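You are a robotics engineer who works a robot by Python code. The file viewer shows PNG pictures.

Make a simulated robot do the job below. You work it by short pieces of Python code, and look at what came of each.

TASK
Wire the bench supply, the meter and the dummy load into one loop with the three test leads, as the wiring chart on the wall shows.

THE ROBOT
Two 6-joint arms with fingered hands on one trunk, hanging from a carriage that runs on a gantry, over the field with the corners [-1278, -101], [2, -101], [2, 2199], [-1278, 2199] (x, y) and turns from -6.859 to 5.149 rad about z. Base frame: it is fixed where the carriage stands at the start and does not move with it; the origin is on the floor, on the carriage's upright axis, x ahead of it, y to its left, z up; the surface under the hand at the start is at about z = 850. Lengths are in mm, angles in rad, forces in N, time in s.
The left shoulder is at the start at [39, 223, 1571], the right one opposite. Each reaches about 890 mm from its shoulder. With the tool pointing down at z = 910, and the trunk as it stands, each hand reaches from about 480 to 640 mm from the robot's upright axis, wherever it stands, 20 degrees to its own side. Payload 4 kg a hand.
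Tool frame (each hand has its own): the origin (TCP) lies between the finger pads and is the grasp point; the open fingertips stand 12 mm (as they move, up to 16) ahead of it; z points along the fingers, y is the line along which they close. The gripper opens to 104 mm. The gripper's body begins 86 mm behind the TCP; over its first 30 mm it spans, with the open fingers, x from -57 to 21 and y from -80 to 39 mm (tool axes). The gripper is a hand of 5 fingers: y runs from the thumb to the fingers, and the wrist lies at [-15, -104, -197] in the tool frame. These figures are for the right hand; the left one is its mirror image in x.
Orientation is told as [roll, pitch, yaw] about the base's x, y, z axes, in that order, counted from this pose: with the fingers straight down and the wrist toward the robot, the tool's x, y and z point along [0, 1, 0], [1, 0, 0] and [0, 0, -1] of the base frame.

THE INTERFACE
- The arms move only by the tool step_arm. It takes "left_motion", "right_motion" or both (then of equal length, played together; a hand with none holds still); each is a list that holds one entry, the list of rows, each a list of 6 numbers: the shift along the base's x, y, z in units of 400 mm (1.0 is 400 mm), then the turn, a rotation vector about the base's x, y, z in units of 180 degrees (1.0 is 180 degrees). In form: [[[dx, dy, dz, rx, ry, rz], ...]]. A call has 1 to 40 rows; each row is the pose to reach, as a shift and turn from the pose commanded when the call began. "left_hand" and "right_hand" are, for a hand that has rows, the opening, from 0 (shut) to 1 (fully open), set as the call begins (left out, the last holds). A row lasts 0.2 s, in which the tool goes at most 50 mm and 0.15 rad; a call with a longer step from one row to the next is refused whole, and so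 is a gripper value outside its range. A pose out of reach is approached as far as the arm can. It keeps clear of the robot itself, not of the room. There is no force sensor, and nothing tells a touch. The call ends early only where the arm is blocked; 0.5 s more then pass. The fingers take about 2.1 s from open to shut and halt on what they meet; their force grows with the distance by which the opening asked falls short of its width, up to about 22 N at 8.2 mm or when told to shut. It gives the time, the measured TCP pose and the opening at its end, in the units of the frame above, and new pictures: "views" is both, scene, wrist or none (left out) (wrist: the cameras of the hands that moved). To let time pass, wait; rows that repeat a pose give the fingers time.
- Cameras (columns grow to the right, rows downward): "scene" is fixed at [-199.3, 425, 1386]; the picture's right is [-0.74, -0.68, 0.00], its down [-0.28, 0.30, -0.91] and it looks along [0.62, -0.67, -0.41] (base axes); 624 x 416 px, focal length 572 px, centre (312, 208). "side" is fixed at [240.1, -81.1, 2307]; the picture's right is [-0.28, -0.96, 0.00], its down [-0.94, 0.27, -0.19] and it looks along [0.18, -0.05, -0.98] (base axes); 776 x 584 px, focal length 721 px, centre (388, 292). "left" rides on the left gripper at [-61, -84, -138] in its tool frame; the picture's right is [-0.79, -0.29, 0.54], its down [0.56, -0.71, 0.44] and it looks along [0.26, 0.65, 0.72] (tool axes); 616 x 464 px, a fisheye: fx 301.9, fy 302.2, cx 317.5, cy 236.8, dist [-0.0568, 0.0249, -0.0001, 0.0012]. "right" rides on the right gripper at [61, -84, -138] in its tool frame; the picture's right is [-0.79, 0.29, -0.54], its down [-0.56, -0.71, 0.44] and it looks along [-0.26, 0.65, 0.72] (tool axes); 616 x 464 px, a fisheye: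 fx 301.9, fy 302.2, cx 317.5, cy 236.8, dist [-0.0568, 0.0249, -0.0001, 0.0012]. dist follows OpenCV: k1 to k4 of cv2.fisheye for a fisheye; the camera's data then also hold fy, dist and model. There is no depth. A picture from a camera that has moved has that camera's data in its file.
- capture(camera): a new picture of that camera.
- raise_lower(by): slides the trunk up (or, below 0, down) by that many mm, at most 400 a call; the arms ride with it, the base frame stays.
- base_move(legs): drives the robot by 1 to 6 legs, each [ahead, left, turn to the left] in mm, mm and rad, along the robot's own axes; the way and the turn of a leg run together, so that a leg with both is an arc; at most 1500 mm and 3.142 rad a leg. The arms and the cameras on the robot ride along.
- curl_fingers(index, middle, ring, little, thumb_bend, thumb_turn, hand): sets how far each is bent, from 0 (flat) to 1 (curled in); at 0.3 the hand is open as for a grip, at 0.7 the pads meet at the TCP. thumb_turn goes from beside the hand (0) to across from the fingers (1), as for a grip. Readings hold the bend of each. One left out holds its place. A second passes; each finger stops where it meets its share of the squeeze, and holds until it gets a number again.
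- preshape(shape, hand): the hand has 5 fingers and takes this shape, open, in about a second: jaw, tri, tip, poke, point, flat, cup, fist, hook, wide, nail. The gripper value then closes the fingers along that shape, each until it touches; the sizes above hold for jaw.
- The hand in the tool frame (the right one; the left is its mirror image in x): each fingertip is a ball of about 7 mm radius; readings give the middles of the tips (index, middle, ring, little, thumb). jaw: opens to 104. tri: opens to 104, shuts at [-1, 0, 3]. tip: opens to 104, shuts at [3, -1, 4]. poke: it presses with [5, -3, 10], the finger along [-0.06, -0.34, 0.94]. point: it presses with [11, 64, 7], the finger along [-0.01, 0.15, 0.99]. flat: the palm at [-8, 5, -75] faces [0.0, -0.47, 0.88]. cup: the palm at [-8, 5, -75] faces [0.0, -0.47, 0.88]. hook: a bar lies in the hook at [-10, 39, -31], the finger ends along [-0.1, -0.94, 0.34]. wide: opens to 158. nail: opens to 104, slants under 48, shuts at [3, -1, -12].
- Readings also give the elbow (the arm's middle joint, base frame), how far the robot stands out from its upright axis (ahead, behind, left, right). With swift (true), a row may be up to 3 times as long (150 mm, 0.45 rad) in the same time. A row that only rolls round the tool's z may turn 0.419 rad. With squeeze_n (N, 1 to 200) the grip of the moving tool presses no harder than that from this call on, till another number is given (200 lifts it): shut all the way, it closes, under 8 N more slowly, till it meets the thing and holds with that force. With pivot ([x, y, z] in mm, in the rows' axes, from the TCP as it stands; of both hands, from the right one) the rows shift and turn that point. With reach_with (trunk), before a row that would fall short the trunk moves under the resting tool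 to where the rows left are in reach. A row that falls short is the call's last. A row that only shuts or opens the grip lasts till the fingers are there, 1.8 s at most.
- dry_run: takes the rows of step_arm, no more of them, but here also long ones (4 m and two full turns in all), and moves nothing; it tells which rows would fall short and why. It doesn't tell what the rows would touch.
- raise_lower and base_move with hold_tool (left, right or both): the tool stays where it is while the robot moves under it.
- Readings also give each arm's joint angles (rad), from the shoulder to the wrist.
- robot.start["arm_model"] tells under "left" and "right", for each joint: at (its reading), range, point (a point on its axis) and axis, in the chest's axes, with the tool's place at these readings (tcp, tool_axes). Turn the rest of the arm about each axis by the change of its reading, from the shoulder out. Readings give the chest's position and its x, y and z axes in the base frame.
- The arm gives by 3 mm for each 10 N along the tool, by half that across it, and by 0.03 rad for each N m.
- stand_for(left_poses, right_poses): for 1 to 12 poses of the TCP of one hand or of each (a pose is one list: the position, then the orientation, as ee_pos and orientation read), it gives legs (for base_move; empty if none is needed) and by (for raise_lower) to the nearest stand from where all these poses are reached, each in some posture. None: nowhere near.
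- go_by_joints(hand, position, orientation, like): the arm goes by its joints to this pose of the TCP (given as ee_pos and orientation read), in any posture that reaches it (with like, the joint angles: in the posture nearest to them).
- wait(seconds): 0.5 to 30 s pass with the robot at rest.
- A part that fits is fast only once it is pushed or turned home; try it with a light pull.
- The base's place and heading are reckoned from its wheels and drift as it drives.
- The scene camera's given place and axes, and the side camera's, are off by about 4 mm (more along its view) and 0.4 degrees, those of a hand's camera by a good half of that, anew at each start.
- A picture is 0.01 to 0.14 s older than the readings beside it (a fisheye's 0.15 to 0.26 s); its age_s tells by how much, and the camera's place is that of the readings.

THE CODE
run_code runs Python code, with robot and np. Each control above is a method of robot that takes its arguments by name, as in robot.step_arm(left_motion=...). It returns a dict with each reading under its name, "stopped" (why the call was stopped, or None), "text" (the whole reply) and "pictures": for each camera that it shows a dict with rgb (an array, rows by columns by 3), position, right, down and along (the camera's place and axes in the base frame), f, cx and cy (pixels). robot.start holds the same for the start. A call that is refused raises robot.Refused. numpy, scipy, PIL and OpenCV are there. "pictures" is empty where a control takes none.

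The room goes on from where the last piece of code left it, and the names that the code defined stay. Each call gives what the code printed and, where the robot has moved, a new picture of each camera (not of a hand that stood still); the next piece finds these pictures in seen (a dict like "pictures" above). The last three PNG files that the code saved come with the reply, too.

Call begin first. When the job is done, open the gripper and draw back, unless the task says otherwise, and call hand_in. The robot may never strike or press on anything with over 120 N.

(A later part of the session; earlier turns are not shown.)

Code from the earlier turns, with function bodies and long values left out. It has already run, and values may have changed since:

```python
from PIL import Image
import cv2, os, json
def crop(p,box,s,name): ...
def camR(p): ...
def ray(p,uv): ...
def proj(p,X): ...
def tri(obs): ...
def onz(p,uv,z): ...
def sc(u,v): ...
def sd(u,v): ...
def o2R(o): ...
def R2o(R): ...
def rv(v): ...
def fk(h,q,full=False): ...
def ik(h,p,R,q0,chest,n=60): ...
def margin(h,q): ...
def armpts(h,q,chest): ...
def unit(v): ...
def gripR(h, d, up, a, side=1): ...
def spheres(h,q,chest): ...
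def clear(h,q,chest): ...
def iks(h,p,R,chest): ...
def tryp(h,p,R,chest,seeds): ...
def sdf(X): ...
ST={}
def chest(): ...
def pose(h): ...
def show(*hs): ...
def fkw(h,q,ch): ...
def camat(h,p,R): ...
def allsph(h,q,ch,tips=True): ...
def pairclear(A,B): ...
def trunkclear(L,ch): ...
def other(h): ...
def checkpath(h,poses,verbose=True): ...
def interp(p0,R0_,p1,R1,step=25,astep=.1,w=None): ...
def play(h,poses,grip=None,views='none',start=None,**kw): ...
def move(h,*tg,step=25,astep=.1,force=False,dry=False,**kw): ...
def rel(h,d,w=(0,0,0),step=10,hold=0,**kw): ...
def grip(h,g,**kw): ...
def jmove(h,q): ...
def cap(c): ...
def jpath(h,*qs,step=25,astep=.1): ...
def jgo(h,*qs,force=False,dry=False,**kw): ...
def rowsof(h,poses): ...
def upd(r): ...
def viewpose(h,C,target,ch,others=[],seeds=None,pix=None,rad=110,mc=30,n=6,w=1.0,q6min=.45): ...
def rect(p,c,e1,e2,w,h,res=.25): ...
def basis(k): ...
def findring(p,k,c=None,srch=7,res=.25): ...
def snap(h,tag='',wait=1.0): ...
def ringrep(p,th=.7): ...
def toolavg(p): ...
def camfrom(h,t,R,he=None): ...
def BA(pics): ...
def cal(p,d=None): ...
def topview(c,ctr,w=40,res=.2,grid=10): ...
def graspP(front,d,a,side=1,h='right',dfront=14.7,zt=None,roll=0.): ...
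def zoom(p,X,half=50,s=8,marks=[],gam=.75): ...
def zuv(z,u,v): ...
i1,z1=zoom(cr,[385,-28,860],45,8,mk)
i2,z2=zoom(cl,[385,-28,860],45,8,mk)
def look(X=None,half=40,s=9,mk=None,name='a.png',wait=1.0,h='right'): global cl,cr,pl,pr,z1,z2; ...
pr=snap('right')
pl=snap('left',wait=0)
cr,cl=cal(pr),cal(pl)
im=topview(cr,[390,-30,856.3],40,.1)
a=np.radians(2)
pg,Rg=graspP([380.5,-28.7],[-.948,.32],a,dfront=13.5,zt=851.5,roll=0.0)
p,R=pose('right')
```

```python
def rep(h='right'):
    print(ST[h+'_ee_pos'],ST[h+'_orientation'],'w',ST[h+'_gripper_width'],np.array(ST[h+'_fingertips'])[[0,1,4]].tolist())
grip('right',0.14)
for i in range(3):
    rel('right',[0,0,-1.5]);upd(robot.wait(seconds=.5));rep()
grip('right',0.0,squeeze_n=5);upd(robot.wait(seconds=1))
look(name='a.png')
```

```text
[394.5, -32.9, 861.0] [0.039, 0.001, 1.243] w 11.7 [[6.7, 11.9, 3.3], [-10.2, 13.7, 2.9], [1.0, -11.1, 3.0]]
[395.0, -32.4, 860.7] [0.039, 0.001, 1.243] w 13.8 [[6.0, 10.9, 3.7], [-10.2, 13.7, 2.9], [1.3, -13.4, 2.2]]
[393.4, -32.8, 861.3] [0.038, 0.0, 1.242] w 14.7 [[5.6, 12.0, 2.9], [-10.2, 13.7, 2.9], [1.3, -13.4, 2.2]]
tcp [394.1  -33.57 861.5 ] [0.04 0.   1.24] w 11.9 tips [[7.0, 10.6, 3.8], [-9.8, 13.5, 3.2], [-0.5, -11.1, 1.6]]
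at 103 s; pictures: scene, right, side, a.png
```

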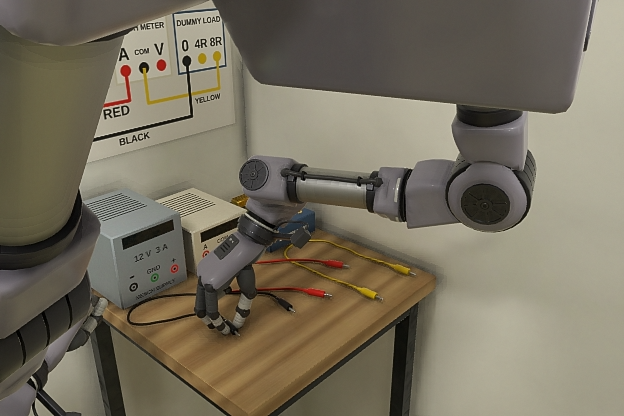

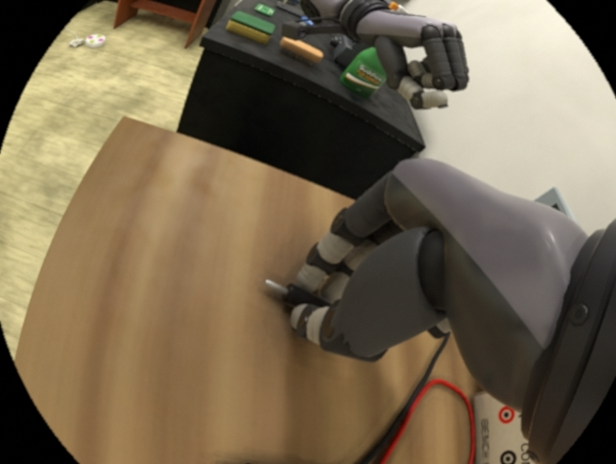

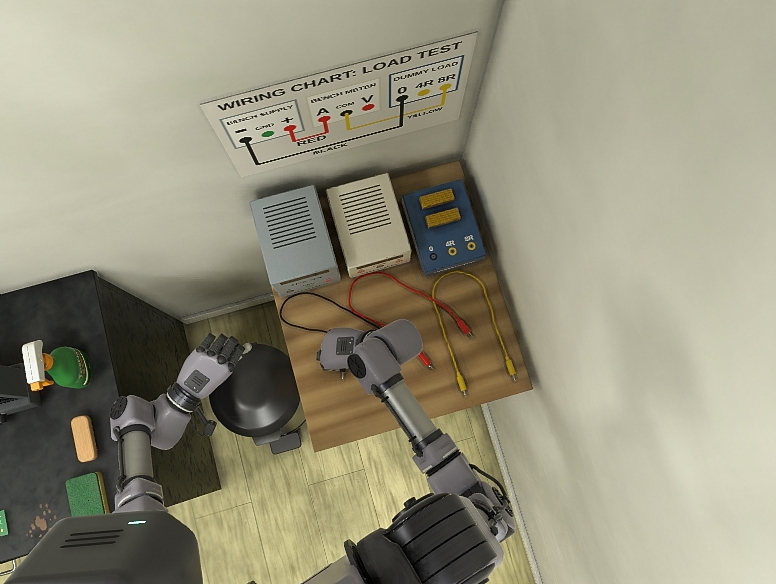

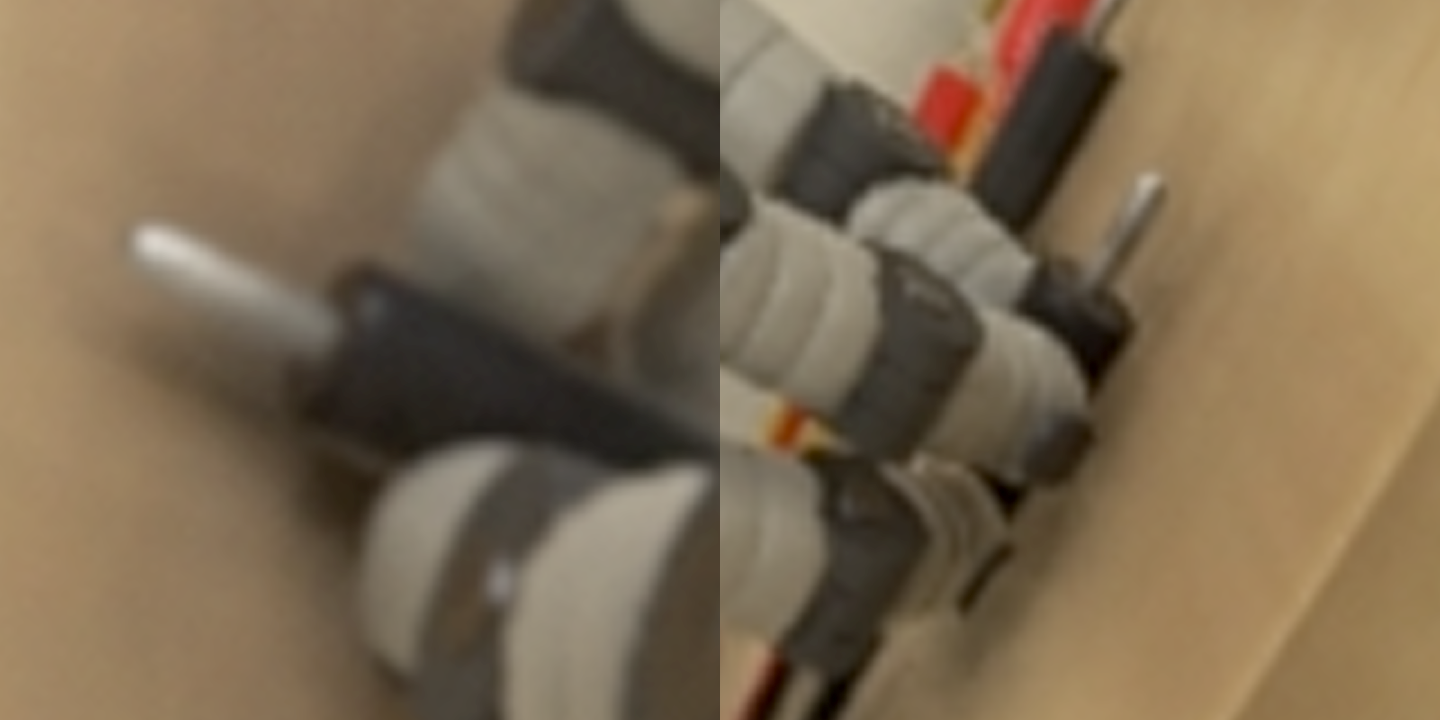

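```python
rel('right',[0,0,2.5]);upd(robot.wait(seconds=1));rep()
rel('right',[0,0,1.5]);upd(robot.wait(seconds=1));rep()
rel('right',[0,0,4],step=2);upd(robot.wait(seconds=.5));rep()
look(name='a.png')
rel('right',[0,0,16],step=4)
look(name='b.png')
```

```text
[394.3, -31.6, 861.5] [0.038, 0.0, 1.242] w 13.1 [[5.6, 11.1, 3.3], [-9.8, 11.8, 2.8], [0.3, -12.2, 2.5]]
[394.1, -32.1, 861.6] [0.04, 0.002, 1.242] w 12.8 [[6.7, 11.2, 4.1], [-10.1, 13.4, 3.8], [1.8, -10.5, 1.9]]
[394.0, -32.0, 865.1] [0.04, 0.001, 1.244] w 12.7 [[6.7, 11.2, 4.1], [-10.1, 13.4, 3.8], [1.8, -10.5, 1.9]]
tcp [393.96 -33.12 864.87] [0.04 0.   1.24] w 12.7 tips [[6.7, 11.2, 4.1], [-10.1, 13.4, 3.8], [1.8, -10.5, 1.9]]
tcp [393.95 -33.72 880.94] [0.04 0.   1.24] w 12.7 tips [[6.7, 11.2, 4.1], [-10.1, 13.4, 3.8], [1.8, -10.5, 1.9]]
at 111 s; pictures: scene, right, side, a.png, b.png
```

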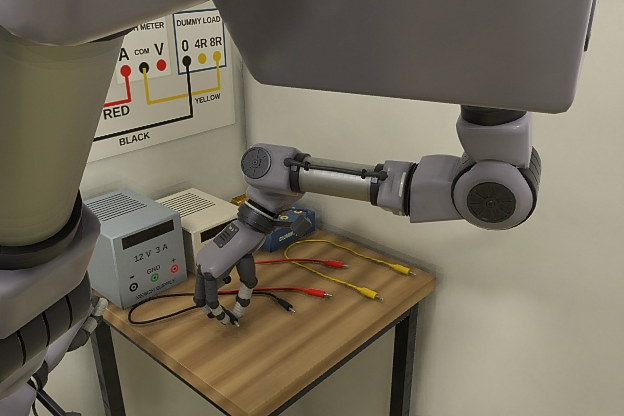

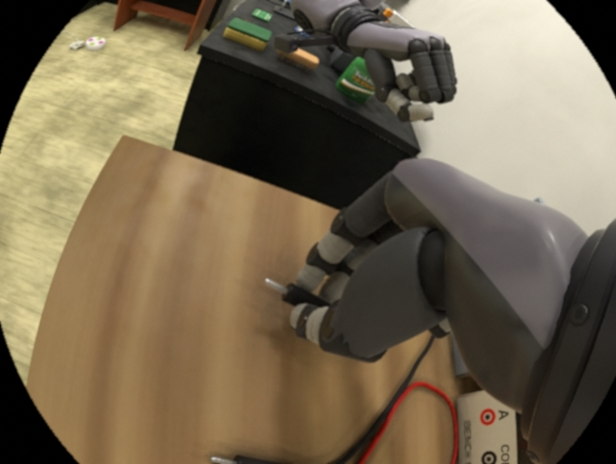

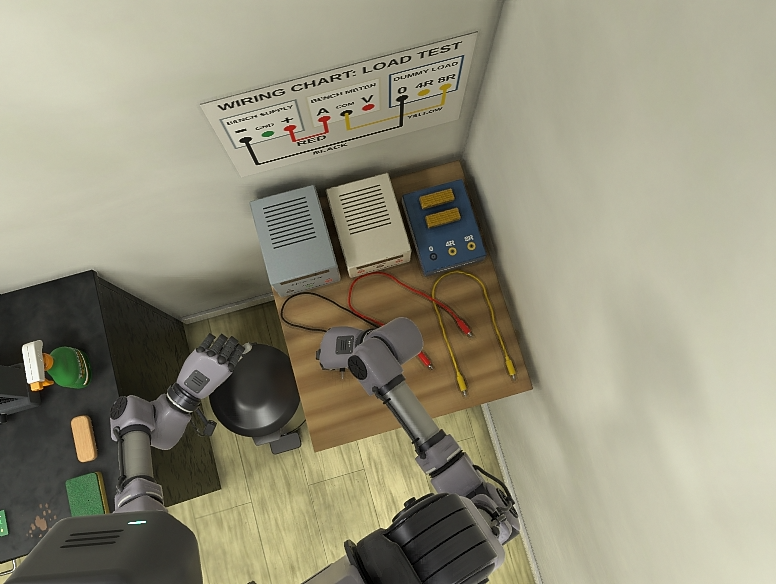

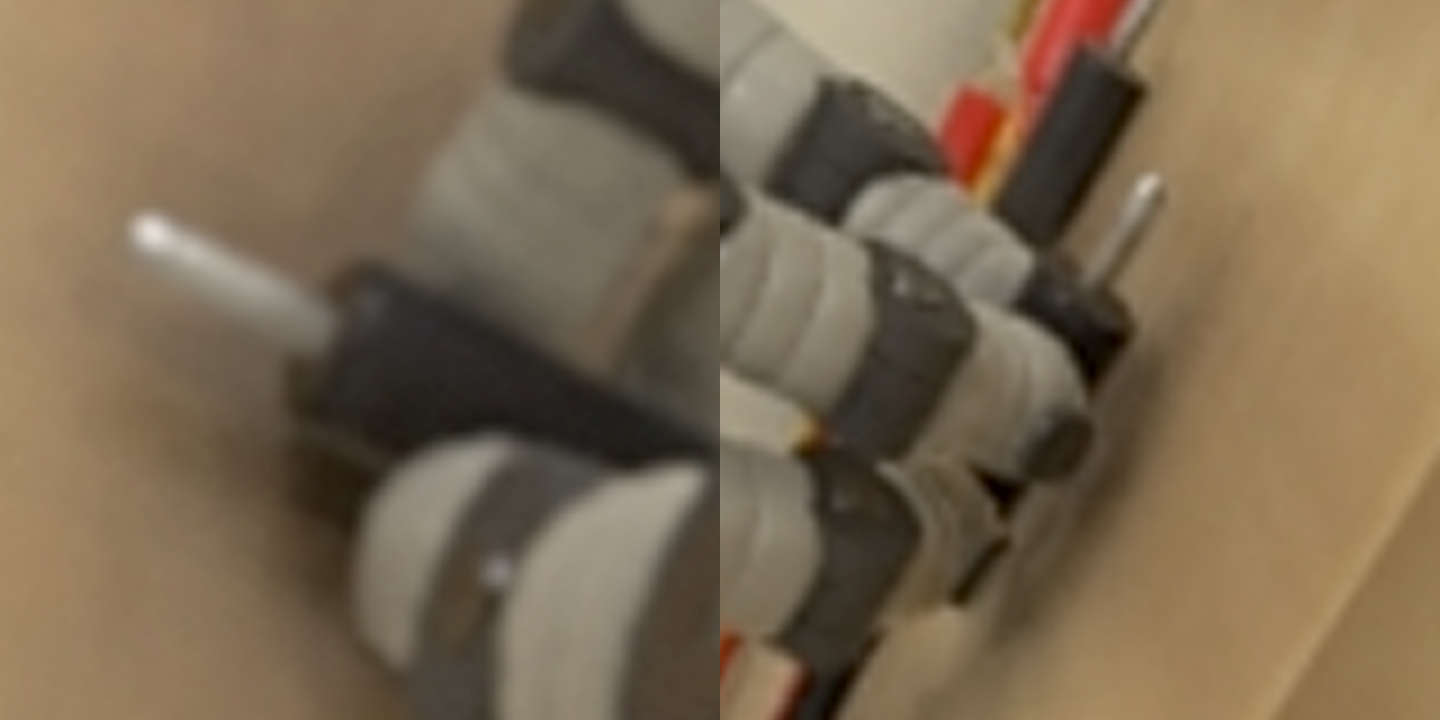

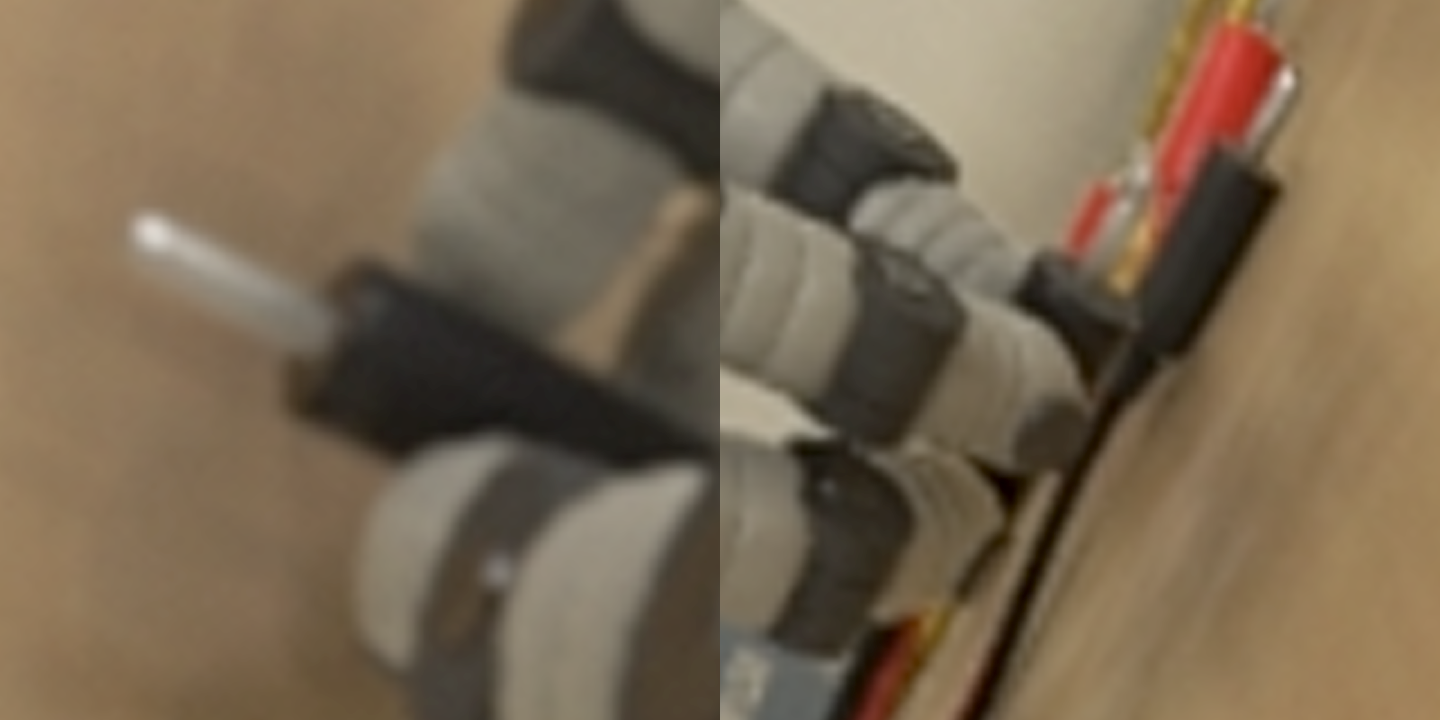

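```python
rel('right',[0,0,-12],step=4)
ims=[]
def rimg():
    p=snap('right',wait=1.5);c=cal(p);t,R=c['tool'];im=cv2.resize(p['rgb'][262:332,250:340],None,fx=7,fy=7,interpolation=cv2.INTER_CUBIC);rep();return (255*(im/255.)**.75).astype(np.uint8)
ims.append(rimg())
grip('right',0.0,squeeze_n=10);ims.append(rimg())
upd(robot.wait(seconds=10));ims.append(rimg())
upd(robot.wait(seconds=10));ims.append(rimg())
Image.fromarray(np.vstack([np.hstack(ims[:2]),np.hstack(ims[2:])])).save('a.png')
```

```text
[391.8, -34.6, 867.7] [0.04, 0.001, 1.244] w 12.7 [[6.7, 11.2, 4.1], [-10.1, 13.4, 3.8], [1.8, -10.5, 1.9]]
[391.8, -34.6, 867.8] [0.04, 0.001, 1.244] w 11.3 [[6.7, 11.2, 4.1], [-10.1, 13.4, 3.8], [-0.3, -9.9, 2.4]]
[391.8, -34.6, 867.8] [0.04, 0.001, 1.244] w 5.5 [[6.2, 9.9, 3.8], [-10.2, 9.8, 3.0], [1.5, -8.4, 3.0]]
[391.8, -34.6, 867.8] [0.04, 0.001, 1.244] w 6.9 [[6.2, 9.9, 3.8], [-10.2, 9.8, 3.0], [-0.4, -8.8, 2.1]]
at 138 s; pictures: scene, right, side, a.png
```

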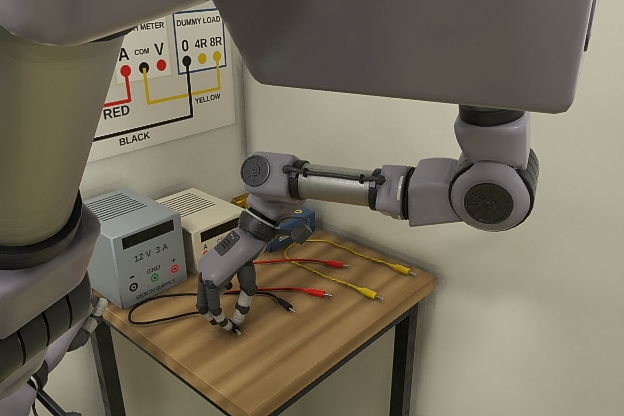

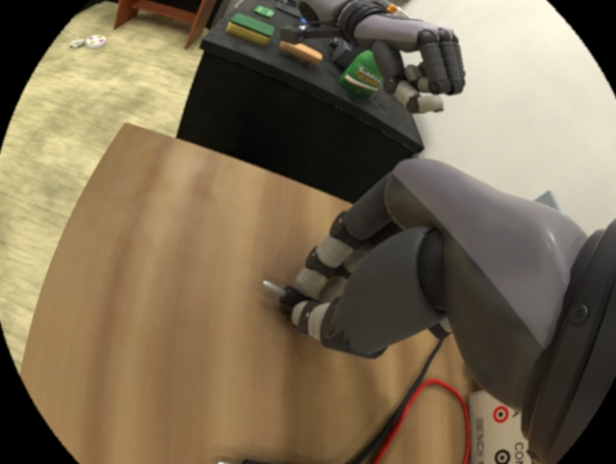

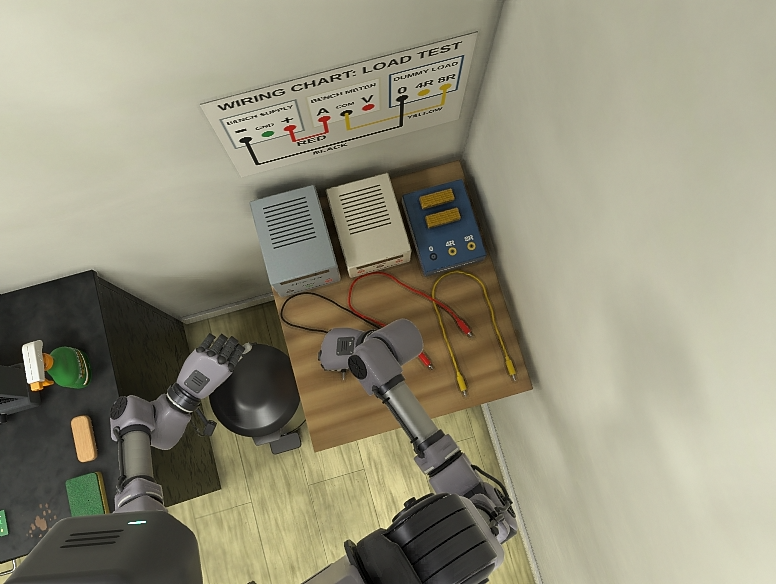

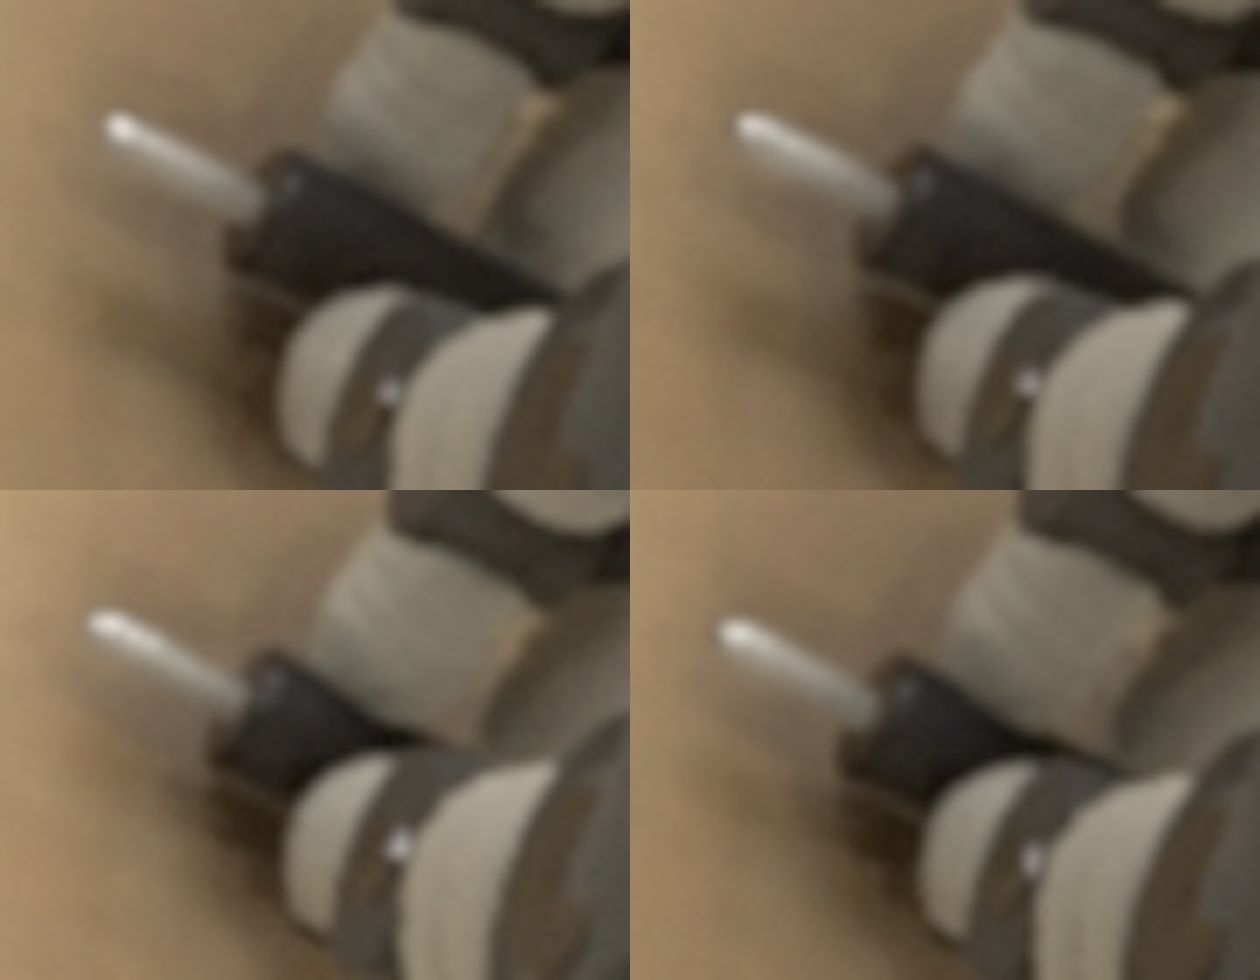

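```python
grip('right',0.25)
rel('right',[0,0,10],step=5)
upd(robot.preshape(shape='nail',hand='right'));grip('right',0.24,squeeze_n=5);rep()
pr=snap('right');pl=snap('left',wait=0);cr,cl=cal(pr),cal(pl)
Image.fromarray(topview(cr,[390,-30,856.3],40,.1)).save('a.png')
t,R=cr['tool'];Image.fromarray(np.hstack([zoom(cr,t,60,6)[0],zoom(cl,t,60,6)[0]])).save('b.png')
```

```text
[394.1, -32.8, 878.1] [0.04, 0.001, 1.244] w 25.7 [[7.5, 19.0, -12.0], [-9.8, -3.7, -48.1], [0.2, -21.3, -13.4]]
at 145 s; pictures: scene, right, side, a.png, b.png
```

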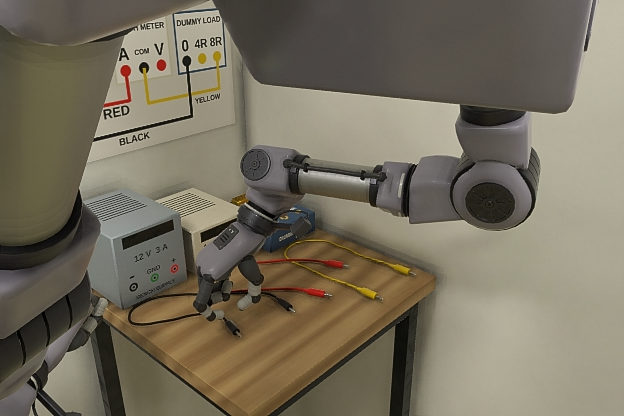

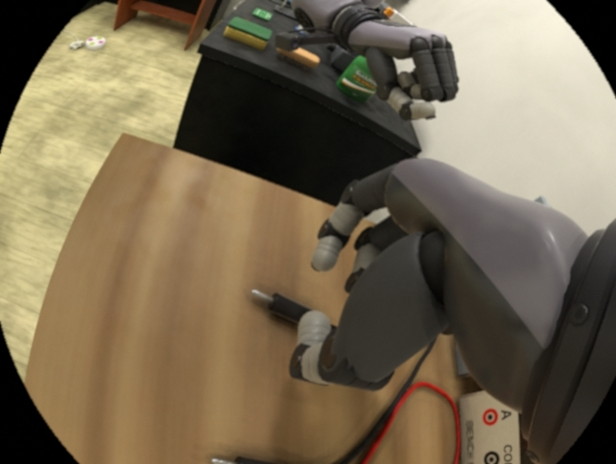

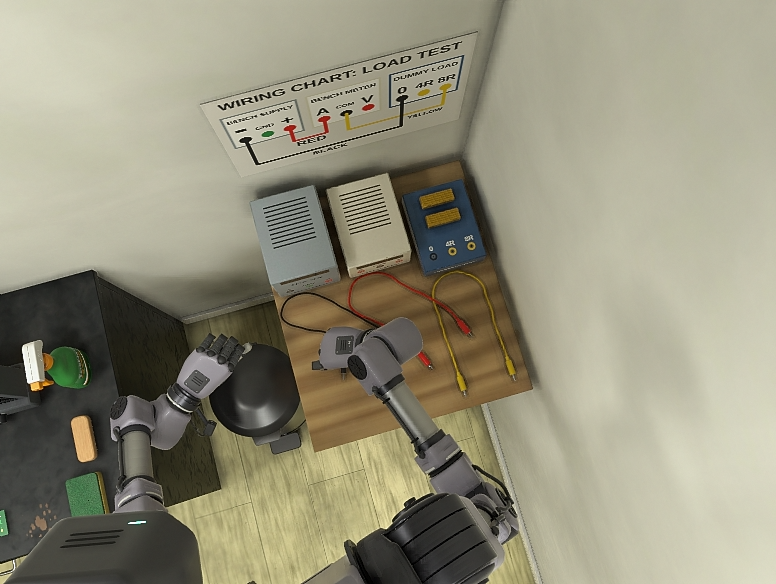

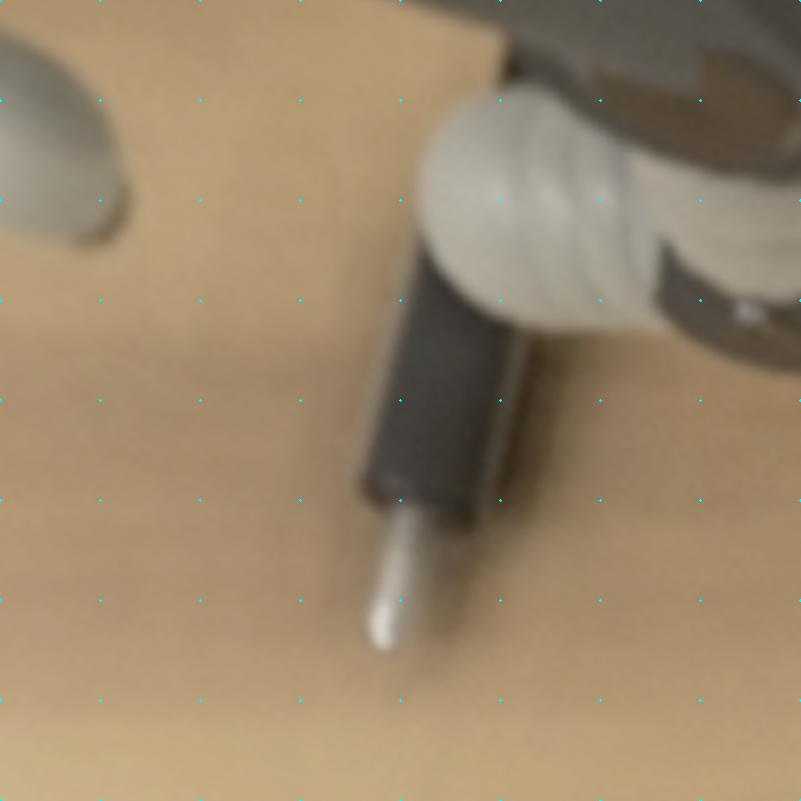

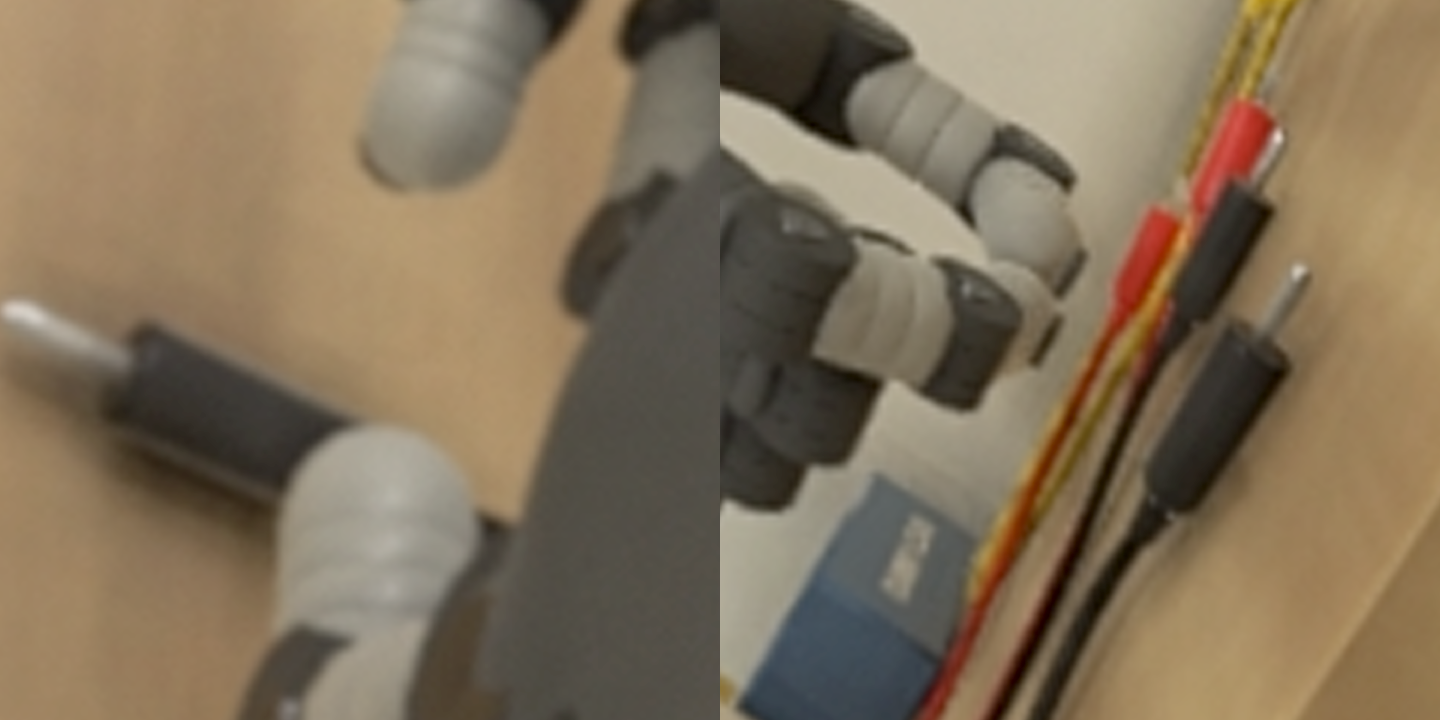

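```python
def nailP(front,d,a,side=1,h='right',dfront=17,zb=858.5,yaw=0.):
    d=unit([d[0],d[1],0]);R=rv([0,0,yaw])@gripR(h,d,[0,0,1],a,side)
    c=np.array([3.8*(1 if h=='right' else -1),-1.1,-12.6])
    p=np.array([front[0],front[1],zb])-d*dfront-R@c
    return p,R
def settle(t=.5): upd(robot.wait(seconds=t))
def tcp(h='right'):
    # average of tool reading and camera-derived reading
    p=cap(h);p['hand']=h;return toolavg(p)
pg,Rg=nailP([379.2,-31.8],[-.971,.24],np.radians(10));print(pg)
move('right',(pg+[0,0,18],Rg),astep=.06);settle()
p,R=tcp();rel('right',pg+[0,0,3]-p,step=4);settle();rep()
for i in range(3):
    rel('right',[0,0,-1.5]);settle();rep()
look(X=[385,-32,858],name='a.png')
grip('right',0.0,squeeze_n=5);settle(1)
look(X=[385,-32,858],name='b.png')
```

```text
[397.48 -35.18 845.43]
  path right: n 3 err 0.0000 margin 0.43 clear 59 arms 126 dq 0.06 [-0.14  0.25  0.    1.67  0.9  -1.33 -1.05]
  off [-1.28 -0.92 -0.33] [ 0.04 -0.34  0.09]
[396.5, -33.3, 849.4] [0.168, 0.0, 1.328] w 25.8 [[7.5, 19.0, -12.0], [-10.6, -2.6, -46.9], [-0.3, -20.0, -13.1]]
[396.0, -32.7, 847.5] [0.168, 0.0, 1.328] w 25.8 [[7.5, 19.0, -12.0], [-10.6, -2.6, -46.9], [-0.3, -20.0, -13.1]]
[396.0, -33.2, 845.5] [0.168, 0.0, 1.328] w 25.8 [[7.5, 19.0, -12.0], [-10.6, -2.6, -46.9], [-0.3, -20.0, -13.1]]
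[395.5, -33.1, 844.5] [0.168, 0.002, 1.328] w 25.9 [[7.5, 19.0, -12.0], [-10.6, -2.6, -46.9], [-0.3, -20.7, -14.5]]
tcp [396.09 -33.9  844.3 ] [0.17 0.   1.33] w 25.8 tips [[7.5, 19.0, -12.0], [-10.6, -2.6, -46.9], [-0.1, -19.2, -13.1]]
tcp [396.31 -32.88 844.08] [0.17 0.   1.33] w 6.4 tips [[7.6, 7.3, -11.6], [-9.9, -2.7, -57.4], [0.6, -14.1, -14.4]]
at 155 s; pictures: scene, right, side, a.png, b.png
```

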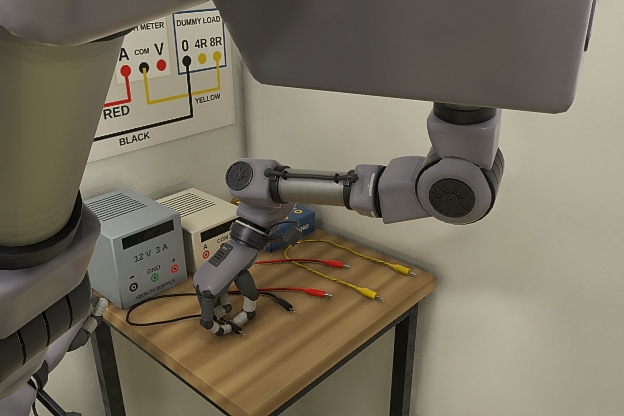

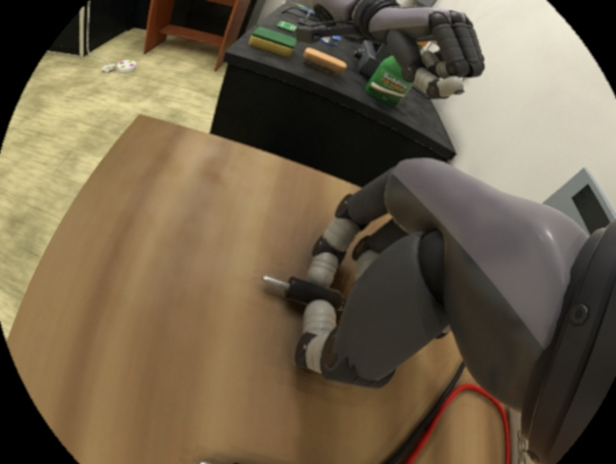

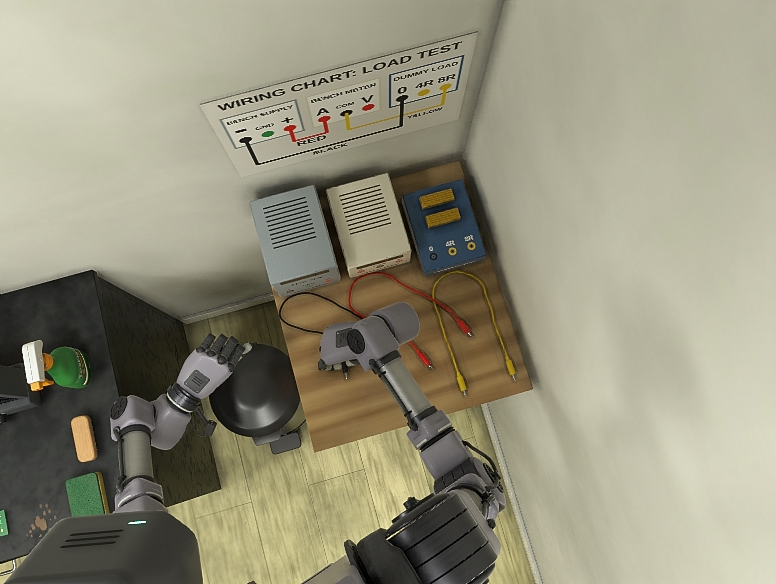

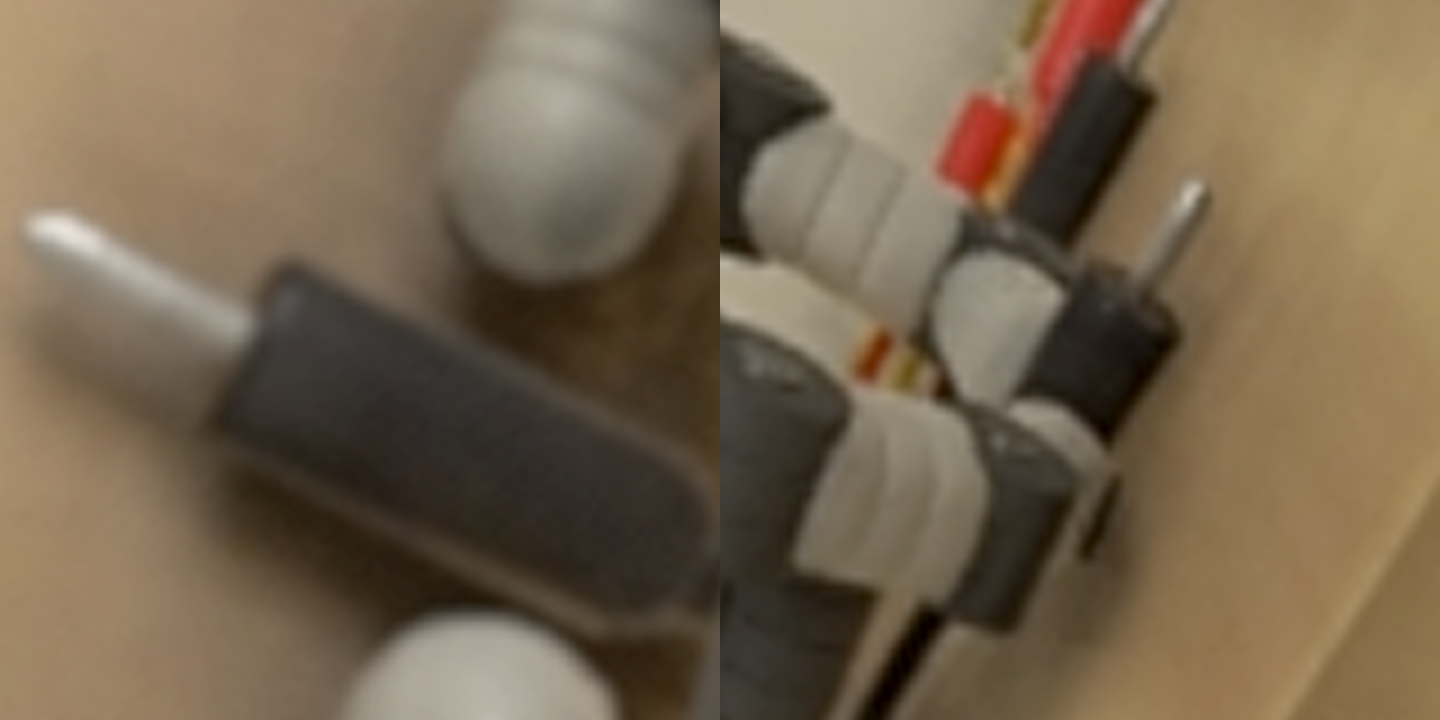

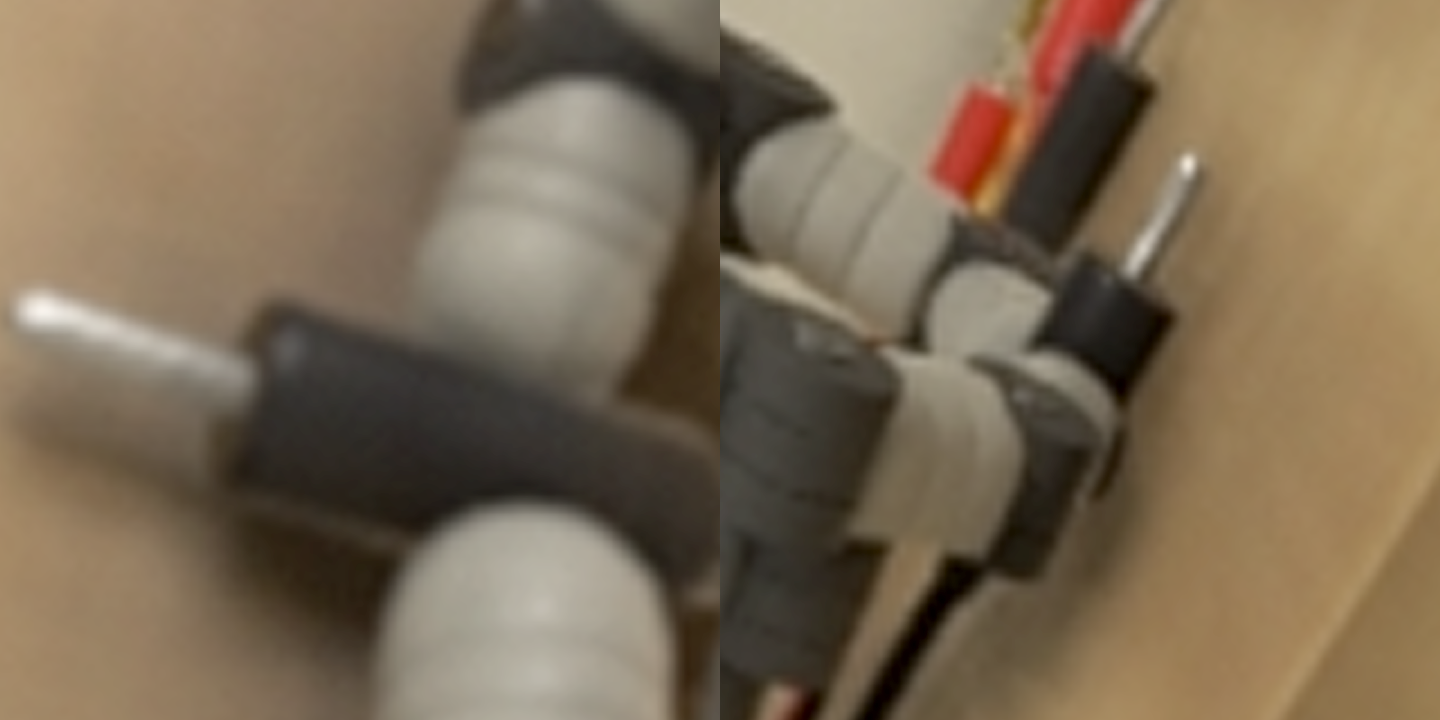

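```python
rel('right',[0,0,9],step=4)
def rimg(w=1.):
    p=snap('right',wait=w);im=cv2.resize(p['rgb'][255:335,255:355],None,fx=5,fy=5,interpolation=cv2.INTER_CUBIC);rep();return (255*(im/255.)**.75).astype(np.uint8)
ims=[rimg(),rimg(10),rimg(10)]
grip('right',0.0,squeeze_n=12);ims+=[rimg(1),rimg(10),rimg(10)]
Image.fromarray(np.vstack([np.hstack(ims[:3]),np.hstack(ims[3:])])).save('a.png')
look(X=[385,-32,866],name='b.png',wait=0)
```

```text
[396.3, -32.5, 852.5] [0.168, 0.0, 1.328] w 6.5 [[7.6, 7.3, -11.6], [-9.9, -2.9, -54.6], [0.4, -15.8, -13.2]]
[396.2, -32.5, 852.5] [0.168, 0.0, 1.328] w 6.5 [[7.6, 7.3, -11.6], [-9.9, -2.9, -54.6], [0.4, -15.8, -13.2]]
[396.2, -32.5, 852.5] [0.168, 0.0, 1.328] w 6.5 [[7.6, 7.3, -11.6], [-9.9, -2.9, -54.6], [0.4, -15.8, -13.2]]
[396.3, -32.5, 852.5] [0.168, 0.0, 1.328] w 6.6 [[7.6, 7.3, -11.6], [-10.4, -3.7, -56.5], [0.1, -14.4, -12.8]]
[396.3, -32.5, 852.5] [0.168, 0.0, 1.328] w 5.4 [[6.5, 7.3, -10.2], [-10.0, -1.7, -57.8], [0.4, -13.5, -13.0]]
[396.2, -32.5, 852.5] [0.168, 0.0, 1.328] w 6.0 [[6.5, 7.5, -13.3], [-10.0, -1.7, -57.8], [-0.3, -13.7, -13.8]]
tcp [396.54 -33.14 852.72] [0.17 0.   1.33] w 6.0 tips [[6.5, 7.5, -13.3], [-10.0, -1.7, -57.8], [-0.3, -13.7, -13.8]]
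at 199 s; pictures: scene, right, side, a.png, b.png
```

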